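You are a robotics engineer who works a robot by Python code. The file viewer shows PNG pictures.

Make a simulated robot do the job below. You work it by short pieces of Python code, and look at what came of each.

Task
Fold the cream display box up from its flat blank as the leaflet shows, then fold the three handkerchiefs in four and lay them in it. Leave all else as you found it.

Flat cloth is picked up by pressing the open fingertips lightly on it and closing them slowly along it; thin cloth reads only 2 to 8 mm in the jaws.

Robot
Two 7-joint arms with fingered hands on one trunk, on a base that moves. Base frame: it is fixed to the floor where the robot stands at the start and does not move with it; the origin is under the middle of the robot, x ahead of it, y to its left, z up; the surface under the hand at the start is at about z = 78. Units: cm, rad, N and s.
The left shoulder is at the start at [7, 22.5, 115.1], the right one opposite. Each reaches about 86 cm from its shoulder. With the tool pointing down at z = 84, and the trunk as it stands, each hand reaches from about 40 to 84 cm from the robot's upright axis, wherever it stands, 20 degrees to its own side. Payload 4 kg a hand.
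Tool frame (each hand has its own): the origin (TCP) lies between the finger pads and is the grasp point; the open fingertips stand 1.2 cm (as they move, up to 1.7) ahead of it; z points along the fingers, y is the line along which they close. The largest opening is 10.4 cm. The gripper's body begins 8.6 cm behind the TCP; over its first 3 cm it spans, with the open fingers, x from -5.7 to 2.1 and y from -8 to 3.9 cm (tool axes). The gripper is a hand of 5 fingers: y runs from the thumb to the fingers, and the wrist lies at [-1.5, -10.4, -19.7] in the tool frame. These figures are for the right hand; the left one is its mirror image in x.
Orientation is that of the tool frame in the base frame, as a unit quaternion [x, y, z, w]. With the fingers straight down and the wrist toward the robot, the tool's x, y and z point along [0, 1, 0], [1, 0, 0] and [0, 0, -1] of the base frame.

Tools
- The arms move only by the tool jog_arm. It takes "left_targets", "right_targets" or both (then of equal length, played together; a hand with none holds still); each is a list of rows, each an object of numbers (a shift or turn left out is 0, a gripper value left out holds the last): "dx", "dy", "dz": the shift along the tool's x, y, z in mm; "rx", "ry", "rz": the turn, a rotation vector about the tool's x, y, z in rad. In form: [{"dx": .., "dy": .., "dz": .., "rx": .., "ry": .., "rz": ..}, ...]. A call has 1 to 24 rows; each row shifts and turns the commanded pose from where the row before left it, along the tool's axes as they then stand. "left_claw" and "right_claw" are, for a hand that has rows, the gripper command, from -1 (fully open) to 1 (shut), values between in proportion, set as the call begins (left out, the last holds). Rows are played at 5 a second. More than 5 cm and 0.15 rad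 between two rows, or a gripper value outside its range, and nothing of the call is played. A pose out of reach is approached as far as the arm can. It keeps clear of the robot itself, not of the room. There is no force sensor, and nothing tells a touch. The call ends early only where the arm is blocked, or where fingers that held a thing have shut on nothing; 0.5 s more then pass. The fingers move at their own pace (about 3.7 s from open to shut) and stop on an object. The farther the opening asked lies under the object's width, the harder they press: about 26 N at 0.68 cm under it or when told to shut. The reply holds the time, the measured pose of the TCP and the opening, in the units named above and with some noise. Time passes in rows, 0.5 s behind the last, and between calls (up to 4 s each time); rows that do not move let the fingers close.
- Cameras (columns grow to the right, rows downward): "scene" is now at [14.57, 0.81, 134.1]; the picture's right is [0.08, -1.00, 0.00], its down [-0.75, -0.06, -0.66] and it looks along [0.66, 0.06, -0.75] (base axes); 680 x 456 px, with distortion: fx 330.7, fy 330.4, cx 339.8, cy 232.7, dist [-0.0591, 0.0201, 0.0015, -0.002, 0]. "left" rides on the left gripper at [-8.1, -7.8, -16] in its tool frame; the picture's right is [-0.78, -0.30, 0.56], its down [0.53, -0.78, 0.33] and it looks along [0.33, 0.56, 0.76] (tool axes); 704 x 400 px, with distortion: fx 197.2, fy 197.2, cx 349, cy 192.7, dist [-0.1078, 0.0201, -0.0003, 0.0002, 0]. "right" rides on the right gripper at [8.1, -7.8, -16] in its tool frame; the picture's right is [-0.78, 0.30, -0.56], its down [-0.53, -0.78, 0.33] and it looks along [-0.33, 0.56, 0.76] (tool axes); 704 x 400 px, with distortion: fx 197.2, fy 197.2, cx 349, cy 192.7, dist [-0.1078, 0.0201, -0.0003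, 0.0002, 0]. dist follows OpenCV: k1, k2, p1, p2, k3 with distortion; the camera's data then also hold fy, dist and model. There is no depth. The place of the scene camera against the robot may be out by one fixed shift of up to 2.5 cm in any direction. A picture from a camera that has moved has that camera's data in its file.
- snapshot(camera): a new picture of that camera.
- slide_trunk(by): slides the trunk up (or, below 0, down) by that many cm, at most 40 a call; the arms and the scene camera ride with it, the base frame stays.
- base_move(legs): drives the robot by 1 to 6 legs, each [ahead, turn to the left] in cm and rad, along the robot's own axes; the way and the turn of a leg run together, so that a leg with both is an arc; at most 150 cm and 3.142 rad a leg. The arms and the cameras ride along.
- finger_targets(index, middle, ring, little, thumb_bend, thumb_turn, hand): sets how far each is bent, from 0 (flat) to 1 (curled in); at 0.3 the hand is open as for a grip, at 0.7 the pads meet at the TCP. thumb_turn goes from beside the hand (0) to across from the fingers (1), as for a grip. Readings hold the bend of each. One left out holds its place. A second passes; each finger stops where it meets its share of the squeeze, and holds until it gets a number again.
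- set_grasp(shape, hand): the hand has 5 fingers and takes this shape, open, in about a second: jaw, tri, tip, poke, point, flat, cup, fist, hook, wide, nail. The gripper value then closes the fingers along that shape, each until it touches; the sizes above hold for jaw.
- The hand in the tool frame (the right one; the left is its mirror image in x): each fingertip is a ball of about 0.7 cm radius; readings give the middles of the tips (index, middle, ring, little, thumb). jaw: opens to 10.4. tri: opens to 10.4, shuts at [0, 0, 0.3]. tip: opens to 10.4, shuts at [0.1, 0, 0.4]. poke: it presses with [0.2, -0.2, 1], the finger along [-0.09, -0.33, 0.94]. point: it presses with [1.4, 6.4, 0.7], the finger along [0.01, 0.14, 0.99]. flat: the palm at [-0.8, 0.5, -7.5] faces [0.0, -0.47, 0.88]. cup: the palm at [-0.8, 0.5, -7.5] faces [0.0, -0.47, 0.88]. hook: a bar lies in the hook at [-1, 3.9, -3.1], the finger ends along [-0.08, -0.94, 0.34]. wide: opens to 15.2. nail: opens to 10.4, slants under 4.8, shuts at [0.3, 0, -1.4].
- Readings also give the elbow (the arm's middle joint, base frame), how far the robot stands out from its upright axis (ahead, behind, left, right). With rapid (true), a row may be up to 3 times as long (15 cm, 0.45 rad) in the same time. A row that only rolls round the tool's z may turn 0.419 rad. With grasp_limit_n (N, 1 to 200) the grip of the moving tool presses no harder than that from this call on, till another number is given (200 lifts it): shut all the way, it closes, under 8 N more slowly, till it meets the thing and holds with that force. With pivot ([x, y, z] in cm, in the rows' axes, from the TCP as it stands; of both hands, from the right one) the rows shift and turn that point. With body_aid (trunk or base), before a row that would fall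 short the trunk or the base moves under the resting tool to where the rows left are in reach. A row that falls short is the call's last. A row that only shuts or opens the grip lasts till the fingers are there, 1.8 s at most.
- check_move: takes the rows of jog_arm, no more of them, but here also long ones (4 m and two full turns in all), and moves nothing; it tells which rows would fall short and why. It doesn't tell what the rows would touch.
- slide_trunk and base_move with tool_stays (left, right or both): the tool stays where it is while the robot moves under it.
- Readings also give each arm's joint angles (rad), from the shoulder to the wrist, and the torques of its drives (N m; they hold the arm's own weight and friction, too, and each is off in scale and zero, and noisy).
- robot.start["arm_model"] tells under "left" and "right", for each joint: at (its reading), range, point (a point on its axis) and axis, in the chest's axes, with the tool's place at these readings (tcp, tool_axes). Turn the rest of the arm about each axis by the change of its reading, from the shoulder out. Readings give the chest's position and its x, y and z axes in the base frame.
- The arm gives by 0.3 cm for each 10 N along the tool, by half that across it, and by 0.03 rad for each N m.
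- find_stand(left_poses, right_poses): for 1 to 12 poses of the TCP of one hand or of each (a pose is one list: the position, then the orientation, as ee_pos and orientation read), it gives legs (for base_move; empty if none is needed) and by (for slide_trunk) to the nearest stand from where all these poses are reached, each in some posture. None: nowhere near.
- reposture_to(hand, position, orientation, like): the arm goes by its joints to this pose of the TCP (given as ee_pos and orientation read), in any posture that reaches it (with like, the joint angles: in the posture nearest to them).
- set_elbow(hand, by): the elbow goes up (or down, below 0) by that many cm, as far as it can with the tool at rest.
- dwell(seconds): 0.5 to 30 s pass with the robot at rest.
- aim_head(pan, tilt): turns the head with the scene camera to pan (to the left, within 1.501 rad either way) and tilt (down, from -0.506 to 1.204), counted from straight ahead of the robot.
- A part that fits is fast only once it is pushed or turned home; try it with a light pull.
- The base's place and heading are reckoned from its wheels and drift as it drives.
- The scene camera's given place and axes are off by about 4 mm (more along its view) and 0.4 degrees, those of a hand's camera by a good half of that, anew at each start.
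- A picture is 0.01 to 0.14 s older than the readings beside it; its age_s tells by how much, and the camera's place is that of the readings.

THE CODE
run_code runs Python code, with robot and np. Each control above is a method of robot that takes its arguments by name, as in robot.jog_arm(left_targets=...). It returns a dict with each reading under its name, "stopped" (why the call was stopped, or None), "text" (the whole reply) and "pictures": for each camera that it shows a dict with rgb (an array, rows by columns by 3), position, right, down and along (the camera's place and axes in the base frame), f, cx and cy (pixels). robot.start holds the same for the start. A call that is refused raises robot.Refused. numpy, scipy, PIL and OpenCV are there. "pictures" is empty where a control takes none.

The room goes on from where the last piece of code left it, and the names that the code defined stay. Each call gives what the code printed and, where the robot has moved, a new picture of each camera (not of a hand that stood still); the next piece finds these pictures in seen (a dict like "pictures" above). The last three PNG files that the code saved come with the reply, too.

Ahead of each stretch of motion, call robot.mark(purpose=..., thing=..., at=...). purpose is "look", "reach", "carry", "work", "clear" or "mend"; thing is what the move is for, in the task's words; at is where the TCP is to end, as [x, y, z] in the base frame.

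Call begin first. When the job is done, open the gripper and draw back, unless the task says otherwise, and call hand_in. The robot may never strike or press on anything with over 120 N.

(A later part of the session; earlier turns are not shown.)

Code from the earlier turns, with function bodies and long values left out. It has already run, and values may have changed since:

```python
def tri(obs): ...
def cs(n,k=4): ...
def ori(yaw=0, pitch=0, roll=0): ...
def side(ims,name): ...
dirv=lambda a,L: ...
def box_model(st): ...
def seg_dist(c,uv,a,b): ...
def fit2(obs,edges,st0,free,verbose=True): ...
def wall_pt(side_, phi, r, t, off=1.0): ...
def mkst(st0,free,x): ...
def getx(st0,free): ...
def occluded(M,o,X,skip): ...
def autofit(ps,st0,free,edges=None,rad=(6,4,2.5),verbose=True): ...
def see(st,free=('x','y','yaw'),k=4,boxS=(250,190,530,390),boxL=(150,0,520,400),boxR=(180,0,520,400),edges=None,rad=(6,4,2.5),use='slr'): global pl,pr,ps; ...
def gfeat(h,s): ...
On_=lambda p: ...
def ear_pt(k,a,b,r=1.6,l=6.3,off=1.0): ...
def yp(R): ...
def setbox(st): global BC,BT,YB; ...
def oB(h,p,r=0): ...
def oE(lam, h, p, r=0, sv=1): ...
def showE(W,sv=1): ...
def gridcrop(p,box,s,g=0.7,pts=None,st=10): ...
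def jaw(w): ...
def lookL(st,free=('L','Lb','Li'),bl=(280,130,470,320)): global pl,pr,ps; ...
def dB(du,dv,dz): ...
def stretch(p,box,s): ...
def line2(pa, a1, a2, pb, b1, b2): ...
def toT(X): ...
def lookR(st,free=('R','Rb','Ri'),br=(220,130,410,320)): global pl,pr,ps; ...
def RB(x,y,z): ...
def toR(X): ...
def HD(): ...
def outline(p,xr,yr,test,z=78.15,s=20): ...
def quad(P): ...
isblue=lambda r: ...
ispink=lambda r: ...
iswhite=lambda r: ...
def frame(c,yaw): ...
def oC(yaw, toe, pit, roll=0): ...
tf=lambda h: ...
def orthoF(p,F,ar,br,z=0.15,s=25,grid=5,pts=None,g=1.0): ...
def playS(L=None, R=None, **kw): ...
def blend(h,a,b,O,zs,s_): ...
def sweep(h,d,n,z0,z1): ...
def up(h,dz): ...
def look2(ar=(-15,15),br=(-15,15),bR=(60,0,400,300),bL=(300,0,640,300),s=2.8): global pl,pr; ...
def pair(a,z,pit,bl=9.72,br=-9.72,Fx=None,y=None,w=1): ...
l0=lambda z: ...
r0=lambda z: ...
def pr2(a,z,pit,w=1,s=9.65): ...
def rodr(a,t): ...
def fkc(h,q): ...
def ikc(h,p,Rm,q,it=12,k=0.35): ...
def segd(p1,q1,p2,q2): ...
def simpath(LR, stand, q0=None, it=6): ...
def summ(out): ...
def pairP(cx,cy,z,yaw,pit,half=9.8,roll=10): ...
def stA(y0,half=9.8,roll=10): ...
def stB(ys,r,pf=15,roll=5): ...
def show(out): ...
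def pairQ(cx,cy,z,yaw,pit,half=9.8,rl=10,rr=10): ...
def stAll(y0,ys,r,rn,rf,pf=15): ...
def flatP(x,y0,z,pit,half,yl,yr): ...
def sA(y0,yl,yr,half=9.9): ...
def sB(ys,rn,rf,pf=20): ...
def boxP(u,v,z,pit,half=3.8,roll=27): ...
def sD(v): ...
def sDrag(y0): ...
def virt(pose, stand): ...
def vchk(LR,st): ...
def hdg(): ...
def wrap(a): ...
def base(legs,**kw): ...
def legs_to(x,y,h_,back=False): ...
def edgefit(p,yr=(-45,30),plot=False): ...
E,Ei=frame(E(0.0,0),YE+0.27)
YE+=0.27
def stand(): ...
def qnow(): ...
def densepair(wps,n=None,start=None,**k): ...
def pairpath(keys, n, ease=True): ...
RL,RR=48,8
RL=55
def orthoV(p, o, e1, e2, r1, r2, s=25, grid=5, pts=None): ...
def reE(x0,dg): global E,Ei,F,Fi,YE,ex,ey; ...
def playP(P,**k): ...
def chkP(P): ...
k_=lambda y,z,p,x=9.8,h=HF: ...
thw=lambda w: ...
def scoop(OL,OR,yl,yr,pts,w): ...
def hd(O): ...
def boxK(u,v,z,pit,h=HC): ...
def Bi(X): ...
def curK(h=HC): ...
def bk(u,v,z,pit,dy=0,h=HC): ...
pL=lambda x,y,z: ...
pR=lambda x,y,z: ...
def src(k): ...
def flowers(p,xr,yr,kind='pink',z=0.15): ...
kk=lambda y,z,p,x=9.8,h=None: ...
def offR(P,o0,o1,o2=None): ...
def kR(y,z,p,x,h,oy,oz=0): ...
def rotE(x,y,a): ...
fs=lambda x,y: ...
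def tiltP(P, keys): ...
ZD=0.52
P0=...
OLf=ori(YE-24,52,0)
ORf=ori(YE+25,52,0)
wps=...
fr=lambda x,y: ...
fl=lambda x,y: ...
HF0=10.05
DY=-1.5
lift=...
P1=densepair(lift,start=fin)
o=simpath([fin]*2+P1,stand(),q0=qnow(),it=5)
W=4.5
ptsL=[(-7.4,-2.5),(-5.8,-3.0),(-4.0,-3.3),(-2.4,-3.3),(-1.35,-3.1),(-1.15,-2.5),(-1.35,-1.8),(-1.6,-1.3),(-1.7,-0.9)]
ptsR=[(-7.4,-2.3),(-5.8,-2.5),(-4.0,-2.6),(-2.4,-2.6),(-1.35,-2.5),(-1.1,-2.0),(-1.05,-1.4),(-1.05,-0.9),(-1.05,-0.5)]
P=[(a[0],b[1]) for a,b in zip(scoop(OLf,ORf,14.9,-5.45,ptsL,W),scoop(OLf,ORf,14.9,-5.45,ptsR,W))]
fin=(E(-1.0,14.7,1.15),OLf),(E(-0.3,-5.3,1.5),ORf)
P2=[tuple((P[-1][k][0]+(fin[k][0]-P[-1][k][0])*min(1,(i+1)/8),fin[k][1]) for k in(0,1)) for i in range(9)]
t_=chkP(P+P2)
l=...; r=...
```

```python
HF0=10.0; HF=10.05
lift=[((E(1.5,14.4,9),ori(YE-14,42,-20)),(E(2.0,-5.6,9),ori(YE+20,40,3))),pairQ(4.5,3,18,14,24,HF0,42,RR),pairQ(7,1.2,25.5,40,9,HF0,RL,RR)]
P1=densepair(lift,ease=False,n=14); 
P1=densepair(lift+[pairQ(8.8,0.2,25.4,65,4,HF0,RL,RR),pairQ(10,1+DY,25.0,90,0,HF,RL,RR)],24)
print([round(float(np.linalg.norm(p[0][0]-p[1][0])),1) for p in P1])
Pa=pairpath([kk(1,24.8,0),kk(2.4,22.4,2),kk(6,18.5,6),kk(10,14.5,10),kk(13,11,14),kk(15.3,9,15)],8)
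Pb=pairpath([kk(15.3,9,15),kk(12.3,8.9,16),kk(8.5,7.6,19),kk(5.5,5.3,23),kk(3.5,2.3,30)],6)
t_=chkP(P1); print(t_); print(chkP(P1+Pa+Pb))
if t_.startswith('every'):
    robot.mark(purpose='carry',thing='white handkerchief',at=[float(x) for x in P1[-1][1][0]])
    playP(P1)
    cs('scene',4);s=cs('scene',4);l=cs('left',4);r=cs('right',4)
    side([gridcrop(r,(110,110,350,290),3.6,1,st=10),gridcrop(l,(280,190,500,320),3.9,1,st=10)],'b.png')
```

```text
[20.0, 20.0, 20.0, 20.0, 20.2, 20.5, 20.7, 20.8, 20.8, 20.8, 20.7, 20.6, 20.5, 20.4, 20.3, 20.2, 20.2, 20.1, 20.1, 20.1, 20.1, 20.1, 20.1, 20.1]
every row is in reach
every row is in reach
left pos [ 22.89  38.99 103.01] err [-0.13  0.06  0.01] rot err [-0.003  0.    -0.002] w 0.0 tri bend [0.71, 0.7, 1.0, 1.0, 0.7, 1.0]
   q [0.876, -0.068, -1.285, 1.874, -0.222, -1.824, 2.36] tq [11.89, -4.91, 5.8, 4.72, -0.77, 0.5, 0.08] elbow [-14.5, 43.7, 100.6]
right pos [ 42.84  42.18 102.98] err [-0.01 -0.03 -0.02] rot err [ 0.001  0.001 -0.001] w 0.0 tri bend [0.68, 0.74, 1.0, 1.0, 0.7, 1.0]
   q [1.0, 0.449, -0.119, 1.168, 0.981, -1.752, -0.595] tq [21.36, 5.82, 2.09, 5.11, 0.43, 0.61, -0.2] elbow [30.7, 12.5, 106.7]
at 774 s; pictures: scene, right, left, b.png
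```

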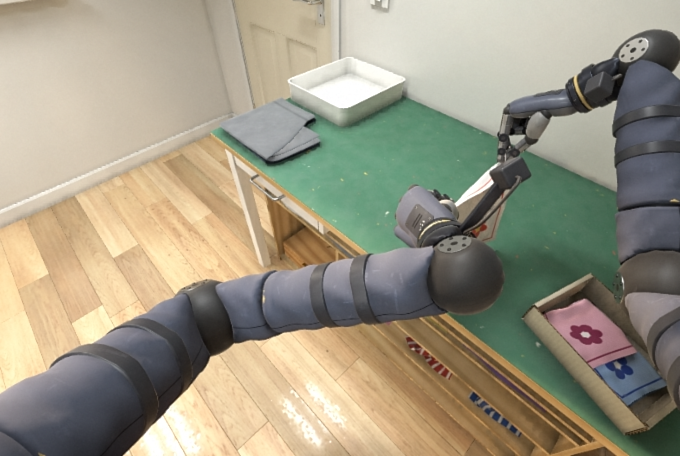

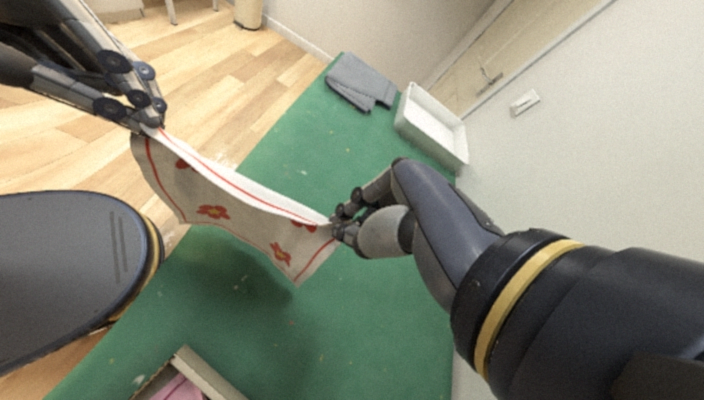

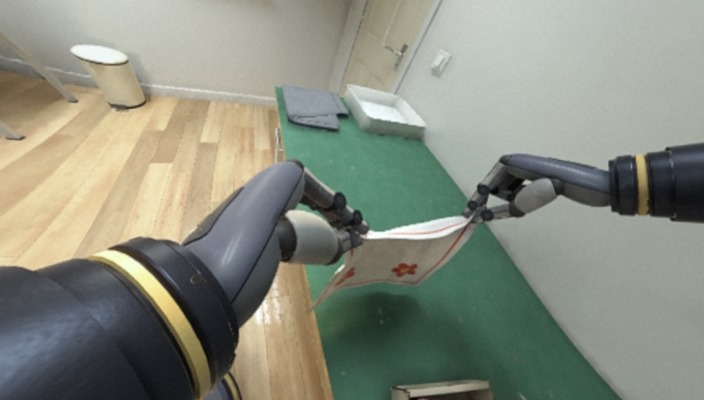

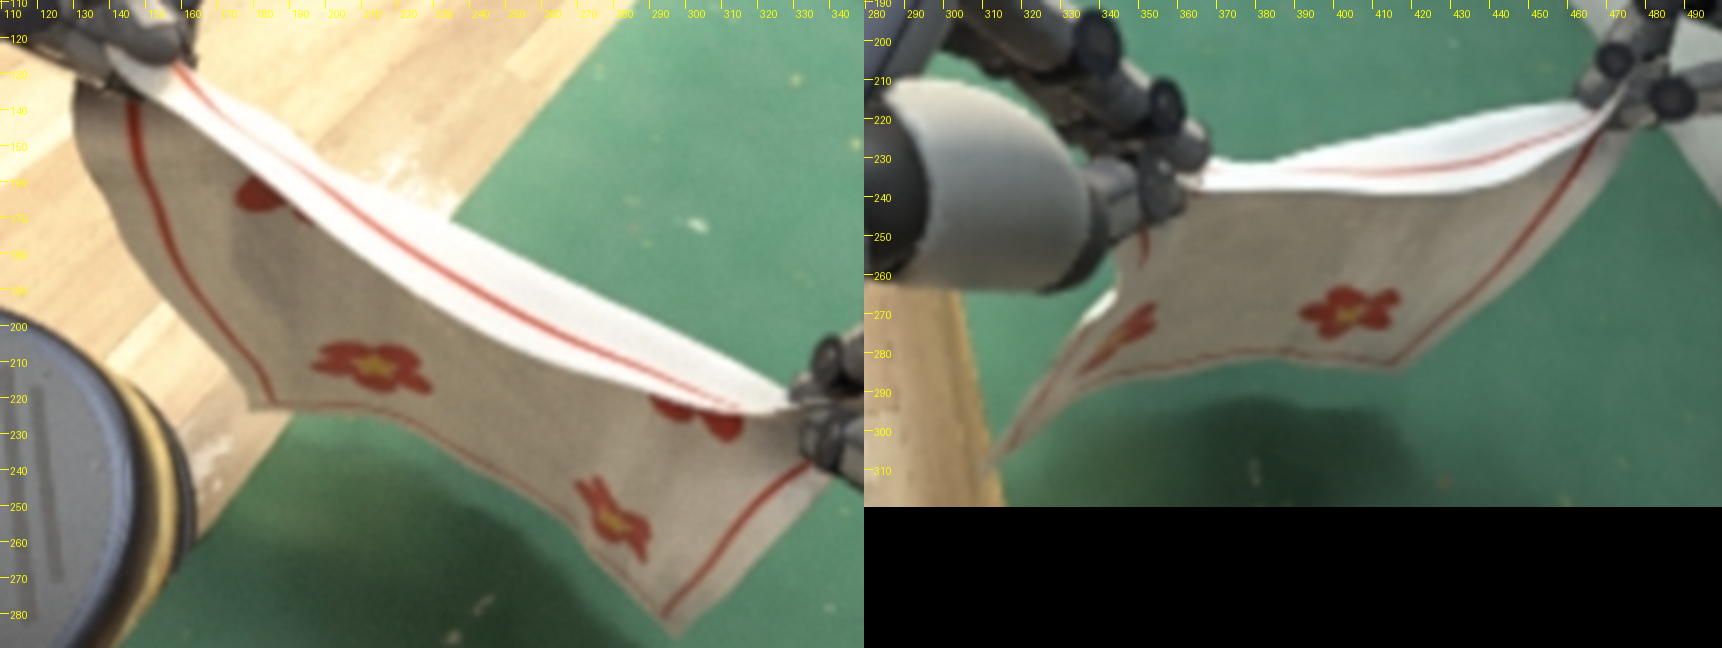

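```python
fr=lambda x,y:(110+x/3.6-.5,110+y/3.6-.5); fl=lambda x,y:(280+(x-864)/3.9-.5,190+y/3.9-.5)
for nm,a,b in [('far low corner',(676,641),(1404,376)),('far line',(664,615),(1396,364)),('near low corner',(249,411),(977,478)),('near line',(275,404),(1005,450)),('near low flower',(374,366),(1115,340)),('far low flower',(612,521),(1351,314))]:
    X,e=tri([(r,fr(*a)),(l,fl(*b))]); print(nm,Ei(X).round(2),e)
print(tf('left')[[0,1,4]],tf('right')[[0,1,4]])
side([gridcrop(r,(110,85,200,175),6,1,st=10),gridcrop(r,(300,190,390,280),6,1,st=10),gridcrop(l,(435,175,525,265),6,1,st=10)],'b.png')
```

```text
far low corner [22.38 -5.45  3.12] [array([ 0.2, -0.4]), array([0.1, 0.3])]
far line [21.02 -4.76  4.59] [array([-0. ,  0.1]), array([-0. , -0.1])]
near low corner [-1.27 -3.91  1.54] [array([ 0.3, -0.4]), array([0.1, 0.5])]
near line [-0.04 -3.24  2.81] [array([ 0.3, -0.5]), array([0.1, 0.6])]
near low flower [ 4.31 -0.82  8.48] [array([ 0.3, -0.5]), array([0.1, 0.5])]
far low flower [16.48 -2.37  8.59] [array([ 0.2, -0.3]), array([0.1, 0.3])]
[[ 0.65 -0.53 25.63]
 [-0.31  0.1  23.91]
 [ 0.07 -0.92 24.71]] [[18.88 -0.17 24.65]
 [21.09 -1.19 24.83]
 [19.71 -0.88 24.75]]
at 774 s; pictures: b.png
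```

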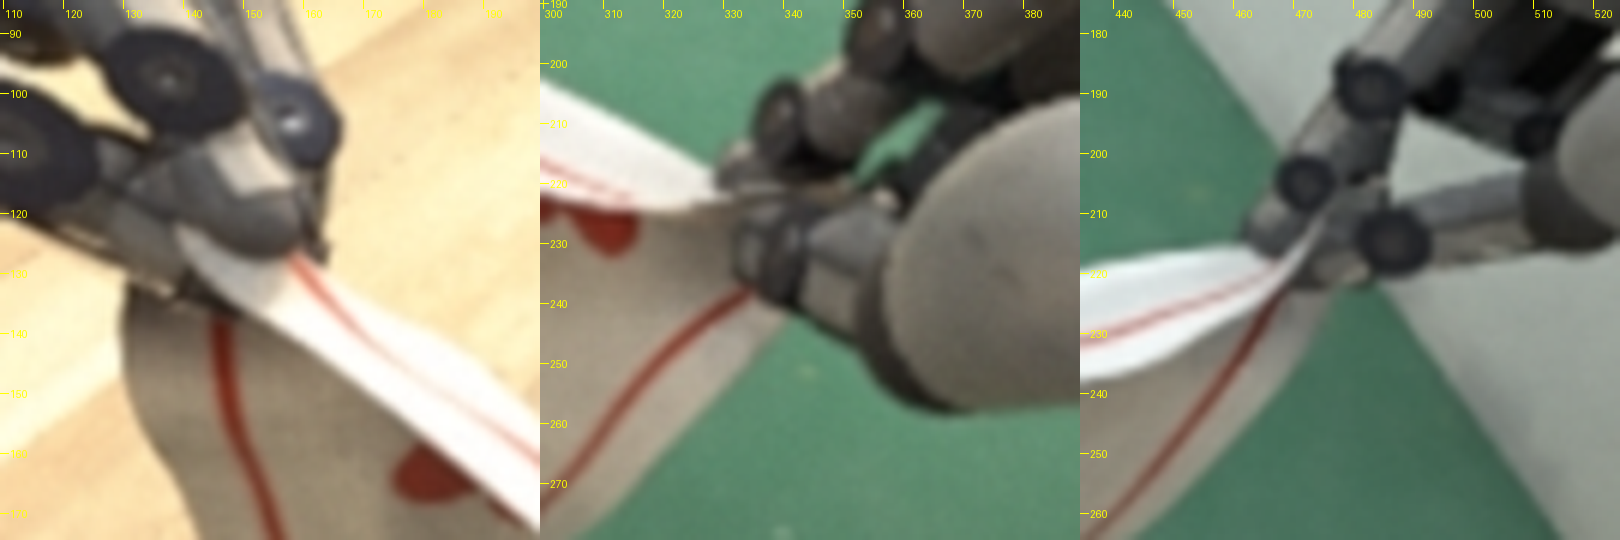

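```python
c,yw,hh=curK(); CX=9.35; HF=10.25
Pa=pairpath([(c[0],c[1],c[2],yw,0,hh,RL,RR),kk(2.0,23.4,1,CX),kk(4.3,21.7,3,CX),kk(7.2,18.7,7,CX),kk(10.3,14.8,10,CX),kk(13,11.4,14,CX)],15)
t_=chkP(Pa); print(t_,summ(simpath(Pa,stand(),q0=qnow(),it=5)))
if t_.startswith('every'):
    robot.mark(purpose='work',thing='white handkerchief',at=[float(x) for x in Pa[-1][1][0]])
    playP(Pa)
    s=cs('scene',4);l=cs('left',4);r=cs('right',4)
    side([orthoF(p,E,(-6,25),(-8,16),s=24,grid=2,z=0.1) for p in(s,l,r)],'a.png')
```

```text
every row is in reach {'err': np.float64(0.01), 'mg': np.float64(0.24), 'arm': np.float64(25.0), 'trunk': np.float64(28.4), 'tab': np.float64(18.7)}
left pos [20.17 50.72 89.41] err [-0.06  0.09  0.01] rot err [ 0.001 -0.     0.001] w 0.0 tri bend [0.71, 0.7, 1.0, 1.0, 0.7, 1.0]
   q [0.826, 0.218, -1.492, 1.649, -0.431, -1.436, 2.552] tq [12.79, -2.18, 5.75, 4.73, -0.94, -0.13, 0.11] elbow [-22.9, 47.9, 99.1]
right pos [40.41 53.94 89.4 ] err [-0.04 -0.03  0.  ] rot err [-0.003 -0.001  0.004] w 0.0 tri bend [0.67, 0.73, 1.0, 1.0, 0.7, 1.0]
   q [0.949, 0.236, -0.091, 0.737, 1.005, -1.243, -0.958] tq [23.03, 3.65, 0.99, 6.39, 0.72, 0.71, -0.21] elbow [26.0, 17.2, 104.0]
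at 781 s; pictures: scene, right, left, a.png
```

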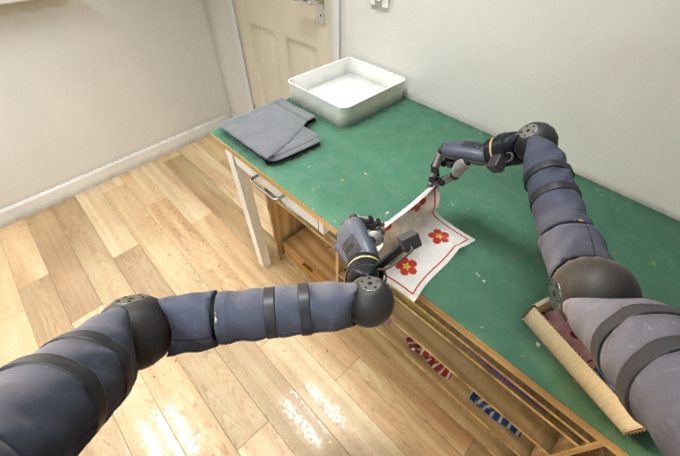

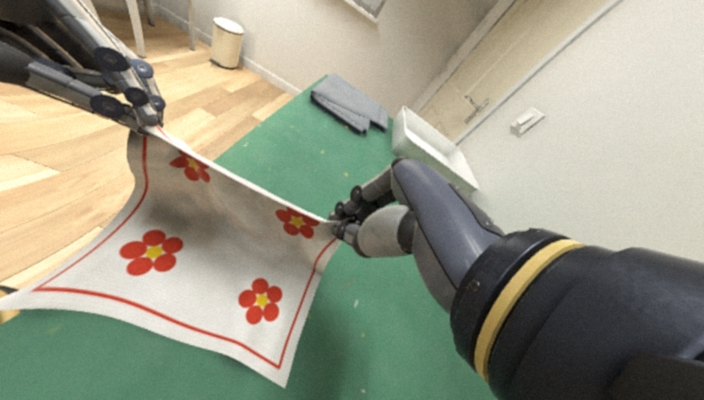

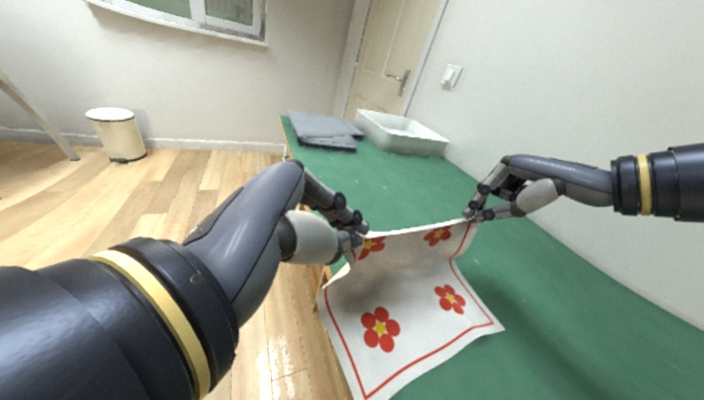

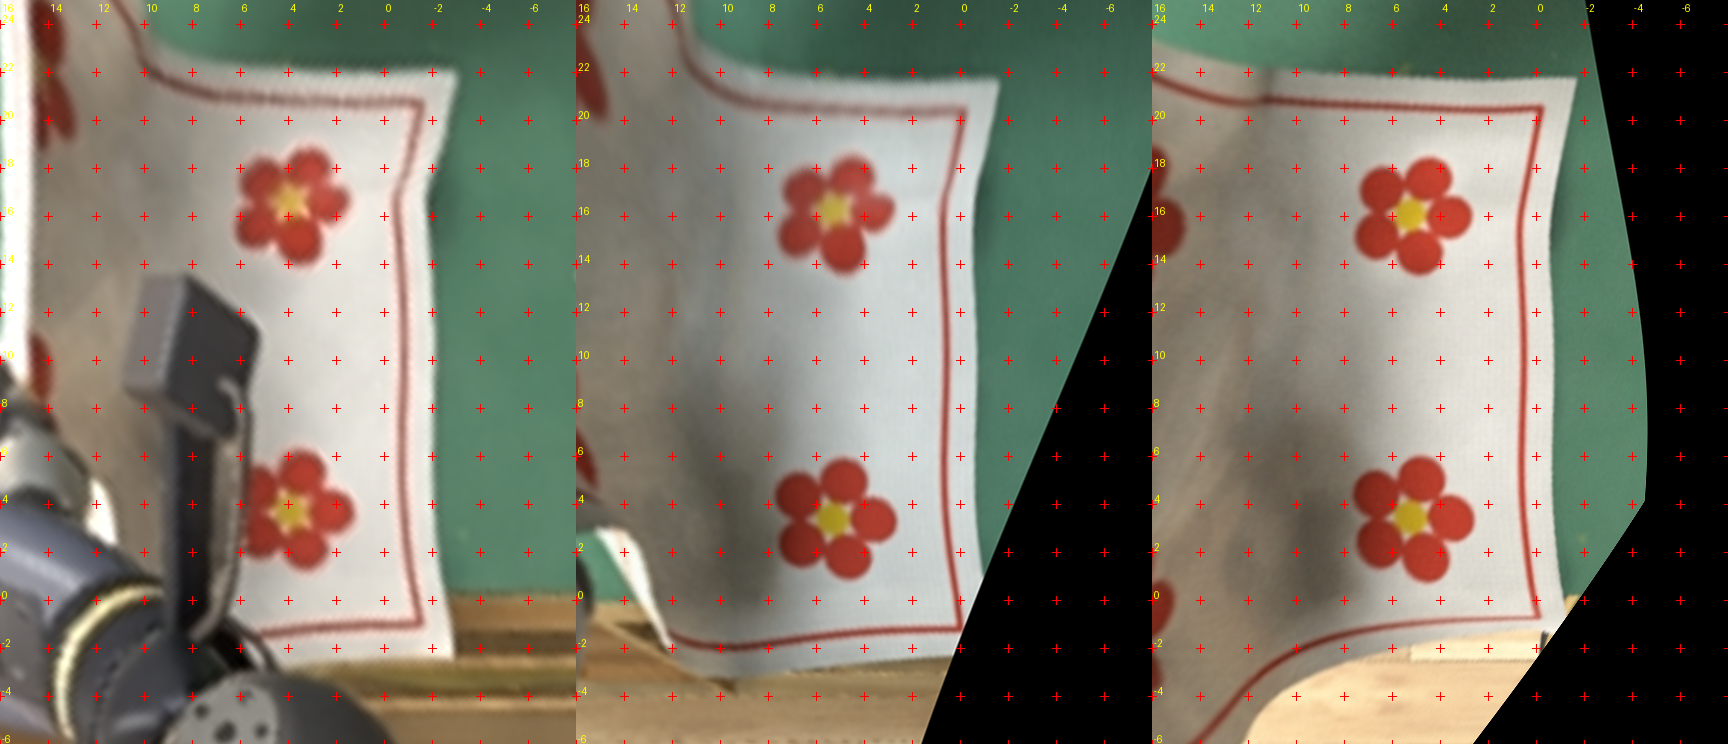

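```python
Pa=pairpath([kk(13,11.4,14,CX),kk(15.2,9,15,9.45)],4)
Pb=pairpath([kk(15.2,9,15,9.45),kk(12.5,8.9,16,9.5),kk(9.0,7.5,19,9.55),kk(6.3,5.2,23,9.6),kk(4.7,2.8,27,9.6)],11)
t_=chkP(Pa+Pb); print(t_,summ(simpath(Pa+Pb,stand(),q0=qnow(),it=5)))
if t_.startswith('every'):
    robot.mark(purpose='work',thing='white handkerchief',at=[float(x) for x in Pb[-1][1][0]])
    playP(Pa+Pb)
    s=cs('scene',4);l=cs('left',4);r=cs('right',4)
    side([orthoF(p,E,(-6,25),(-8,16),s=24,grid=2,z=0.1) for p in(s,l,r)],'a.png')
    side([gridcrop(r,(60,60,400,340),2.6,1,st=20),gridcrop(l,(260,150,560,330),2.8,1,st=20)],'b.png')
```

```text
every row is in reach {'err': np.float64(0.02), 'mg': np.float64(0.38), 'arm': np.float64(29.0), 'trunk': np.float64(27.8), 'tab': np.float64(15.3)}
left pos [21.82 42.55 80.81] err [-0.01  0.06  0.01] rot err [-0.003 -0.004 -0.005] w 0.0 tri bend [0.71, 0.7, 1.0, 1.0, 0.7, 1.0]
   q [0.674, -0.024, -1.698, 1.283, -0.742, -1.517, 2.681] tq [10.63, -5.45, 4.57, 5.25, -1.0, -0.36, 0.06] elbow [-18.6, 40.3, 95.2]
right pos [42.03 45.74 80.78] err [-0.02 -0.08 -0.02] rot err [ 0.001  0.001 -0.001] w 0.0 tri bend [0.66, 0.73, 1.0, 1.0, 0.7, 1.0]
   q [0.654, 0.309, 0.131, 0.805, 1.279, -1.215, -1.333] tq [19.73, 7.5, 1.1, 6.19, 0.87, 0.35, -0.16] elbow [24.4, 10.2, 97.3]
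at 784 s; pictures: scene, right, left, a.png, b.png
```

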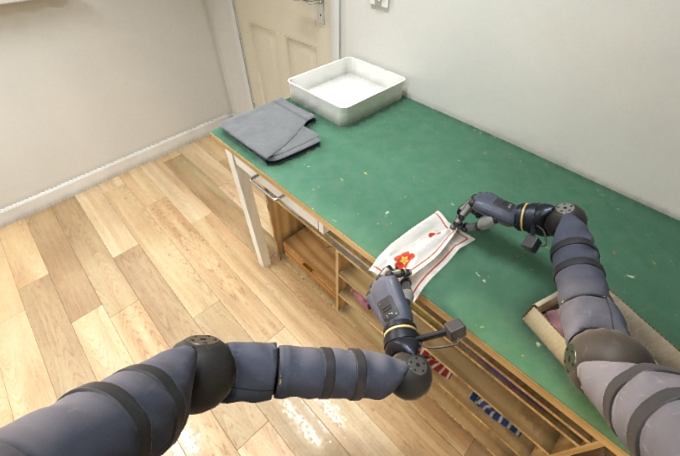

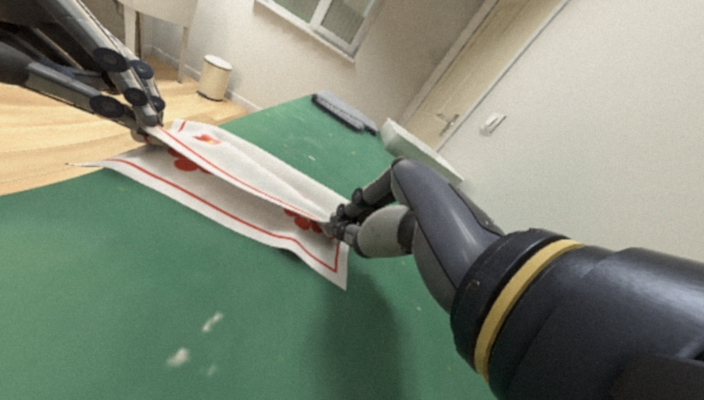

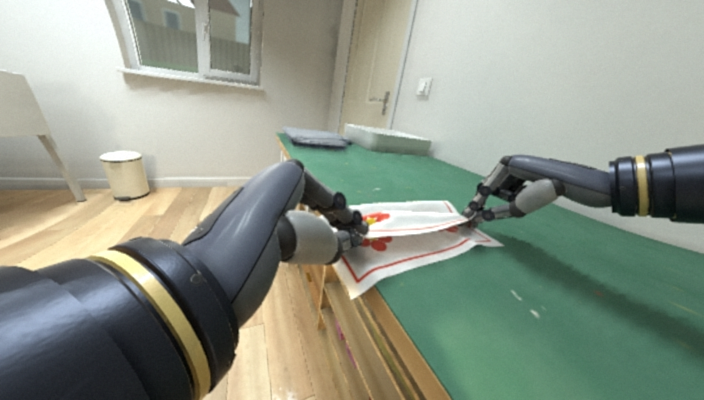

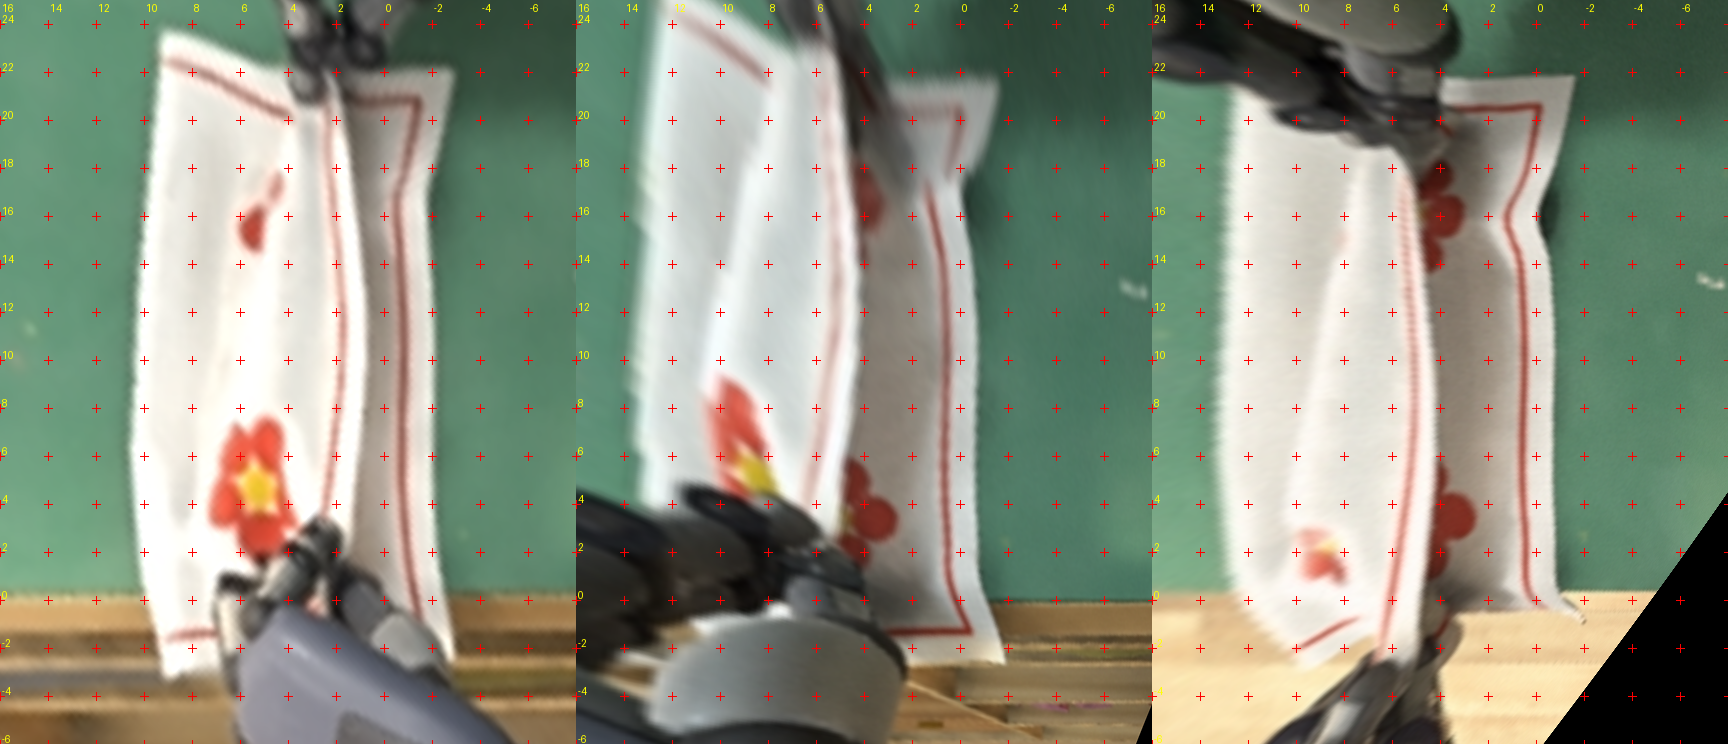

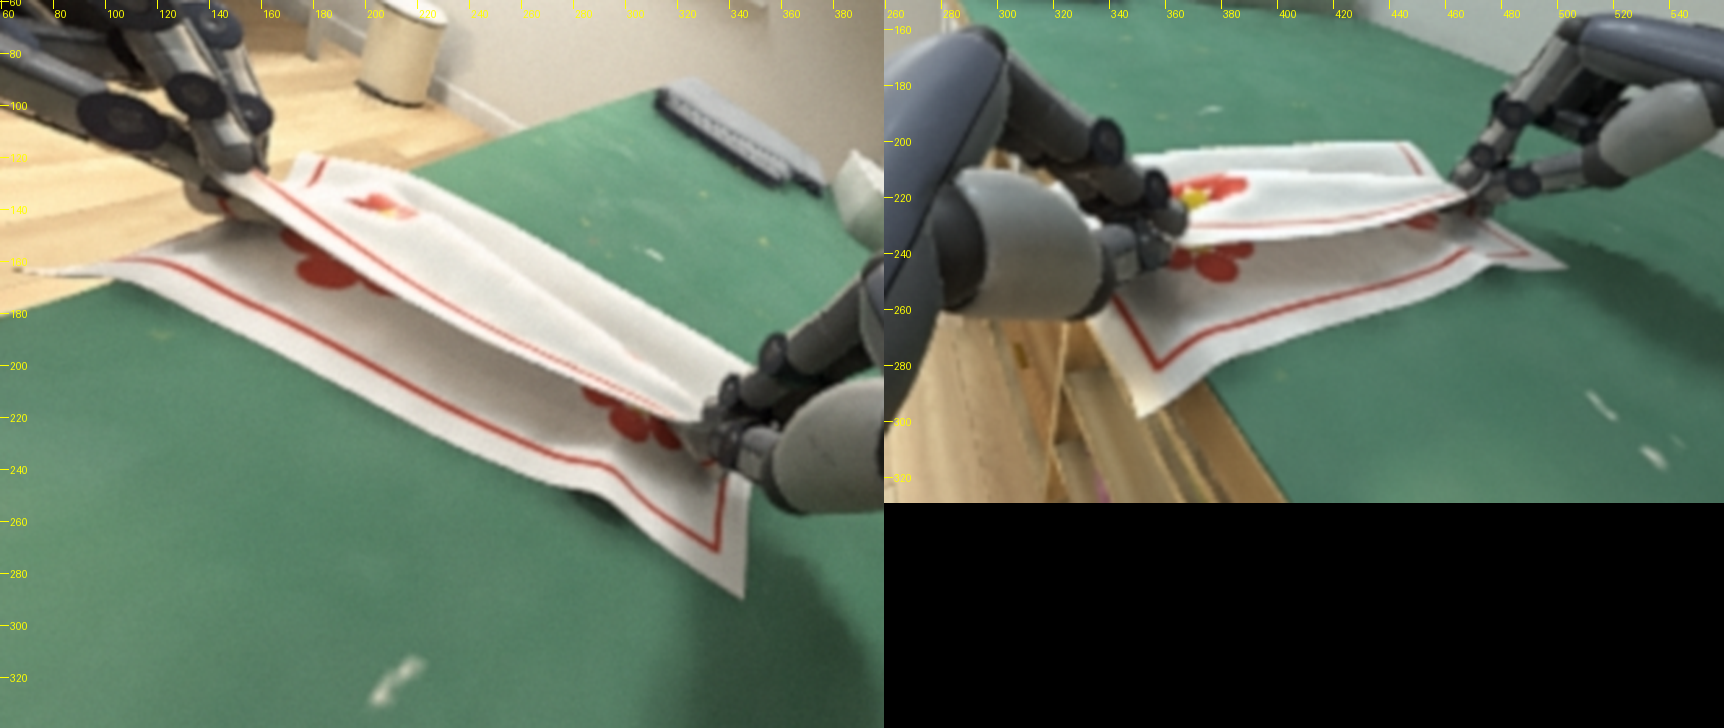

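```python
P5=pairpath([kk(4.7,2.8,27,9.6),kk(3.2,2.5,29,9.6),kk(2.0,2.25,30,9.6)],5)
playP(P5,quiet=True)
s=cs('scene',3);l=cs('left',3);r=cs('right',3)
side([orthoF(p,E,(-6,25),(-8,16),s=24,grid=2,z=0.1) for p in(s,l,r)],'a.png')
side([gridcrop(r,(60,60,400,340),2.6,1,st=20),gridcrop(l,(260,150,560,330),2.8,1,st=20)],'b.png')
print(Ei(l['position']),Ei(r['position']))
```

```text
[ -8.99865832 -13.78846783  12.02207686] [ 14.07245783 -15.08745325  13.09727134]
at 786 s; pictures: scene, right, left, a.png, b.png
```

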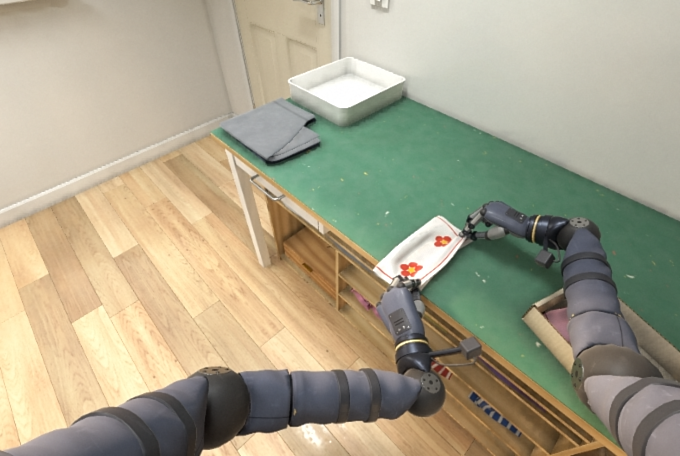

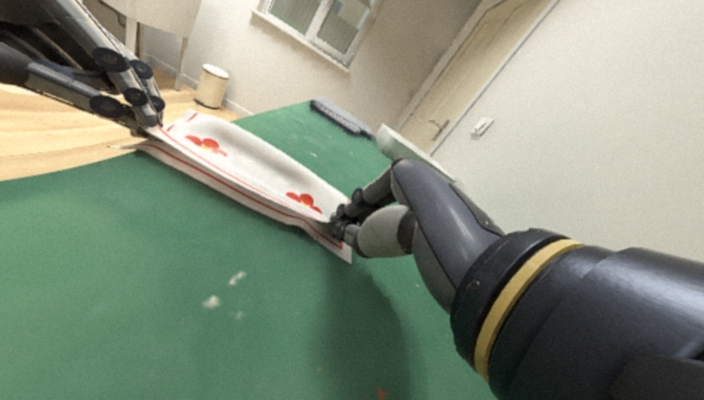

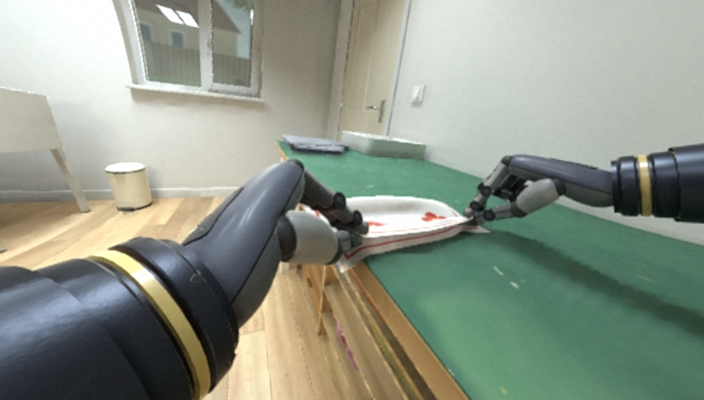

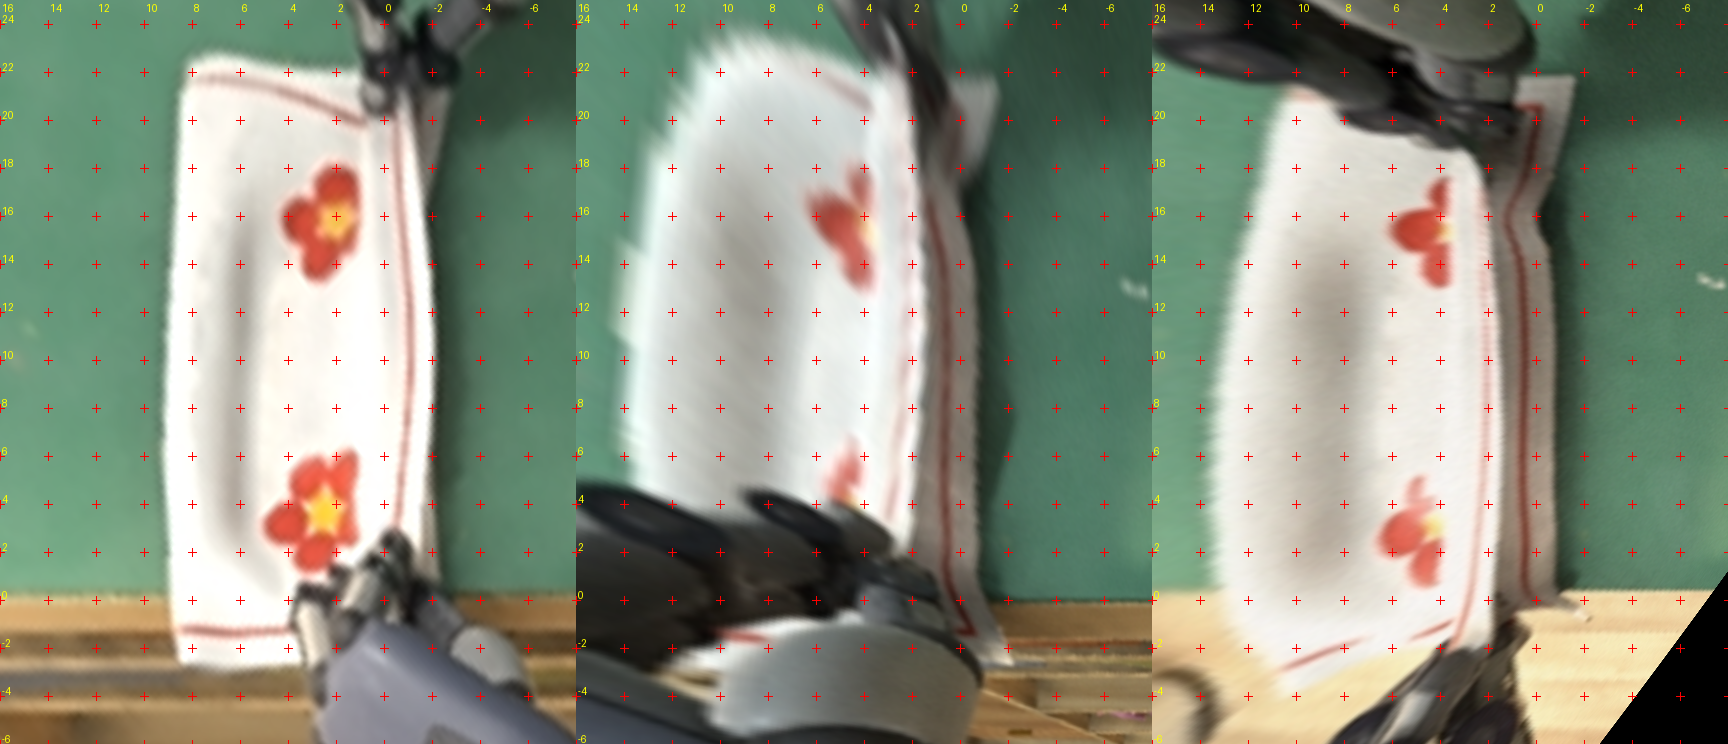

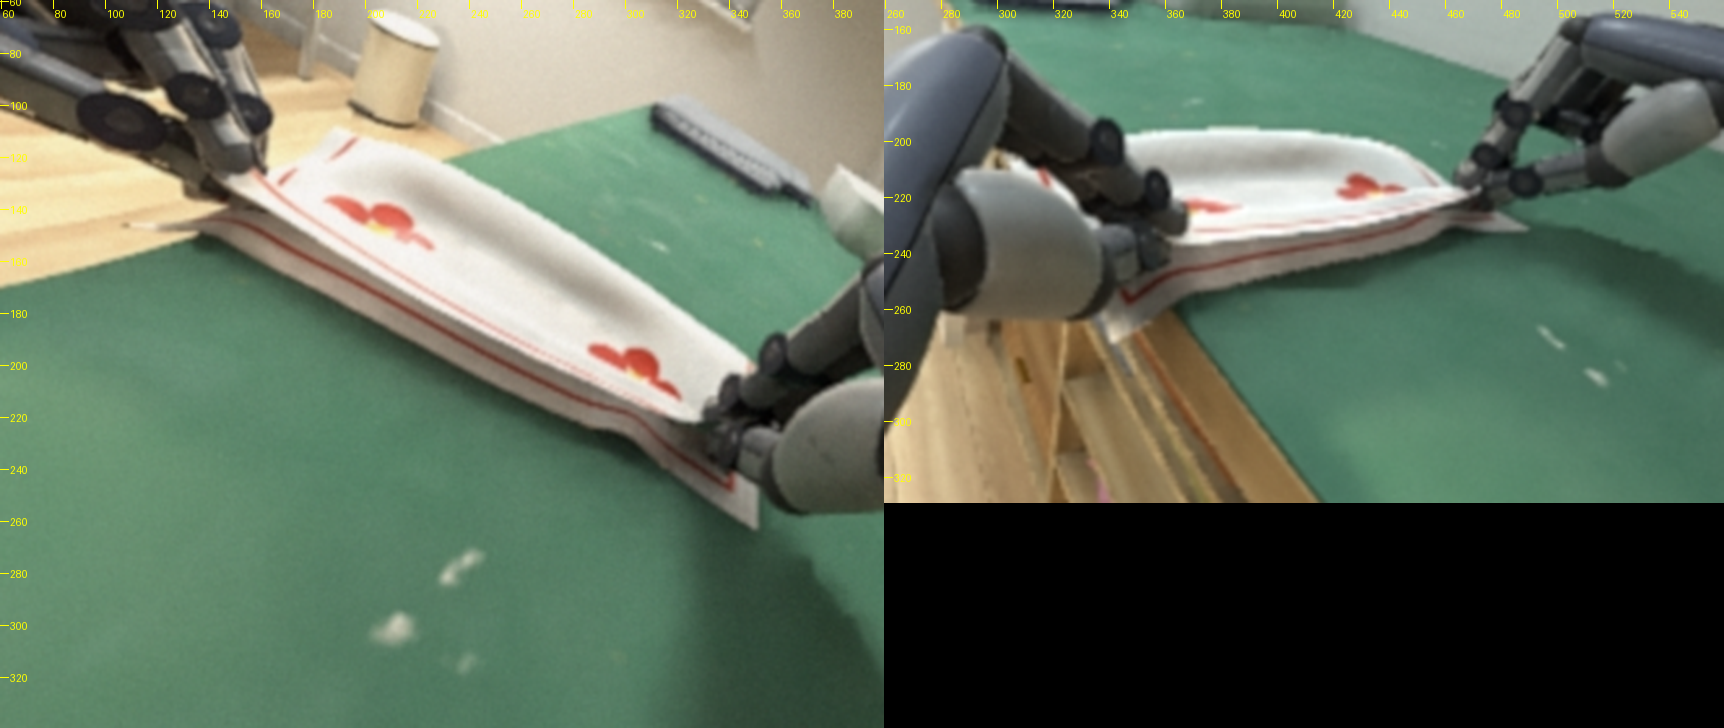

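```python
P6=[pairQ(*kk(y_,z_,30,9.6)) for y_,z_ in((2.2,2.3),(2.35,2.45),(2.3,2.55),(2.0,2.65))]
l_,r_=P6[-1]
P7=densepair([((E(-1.8,-1.6,3.2),l_[1]),(E(19.9,-1.8,3.2),r_[1])),((E(-6.5,-1.5,6),ori(YE+80,25,-55)),(E(17,-6,9),ori(YE+80,20,8)))],7,start=P6[-1])
t_=chkP(P6+P7); print(t_)
if t_.startswith('every'):
    robot.mark(purpose='clear',thing='white handkerchief',at=[float(x) for x in E(17,-6,9)])
    playP(P6+P7,lc=1-3.2/5.2,rc=1-3.2/5.2)
    s=cs('scene',4);l=cs('left',4);r=cs('right',4)
    side([orthoF(p,E,(-6,25),(-8,16),s=24,grid=2,z=0.1) for p in(s,l,r)],'a.png')
    side([gridcrop(r,(140,100,380,280),3.6,1.2,st=20),gridcrop(l,(300,160,500,300),4.2,1.2,st=20)],'b.png')
```

```text
every row is in reach
left pos [16.73 36.95 84.05] err [-0.09  0.05  0.05] rot err [ 0.002 -0.001  0.002] w 3.35 tri bend [0.58, 0.58, 0.95, 0.96, 0.57, 1.0]
   q [0.552, 0.162, -1.644, 1.684, -0.876, -1.478, 2.489] tq [8.89, -4.87, 4.73, 5.68, -1.12, -0.07, 0.12] elbow [-25.5, 41.2, 93.0]
right pos [40.66 36.24 86.99] err [-0.08 -0.04 -0.01] rot err [-0.001  0.004  0.001] w 3.21 tri bend [0.57, 0.57, 0.95, 0.96, 0.57, 1.0]
   q [0.318, 0.426, 0.204, 1.504, 1.152, -1.29, -0.782] tq [15.16, 9.14, 2.16, 5.74, 0.81, 0.59, -0.23] elbow [22.0, 0.4, 93.3]
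at 789 s; pictures: scene, right, left, a.png, b.png
```

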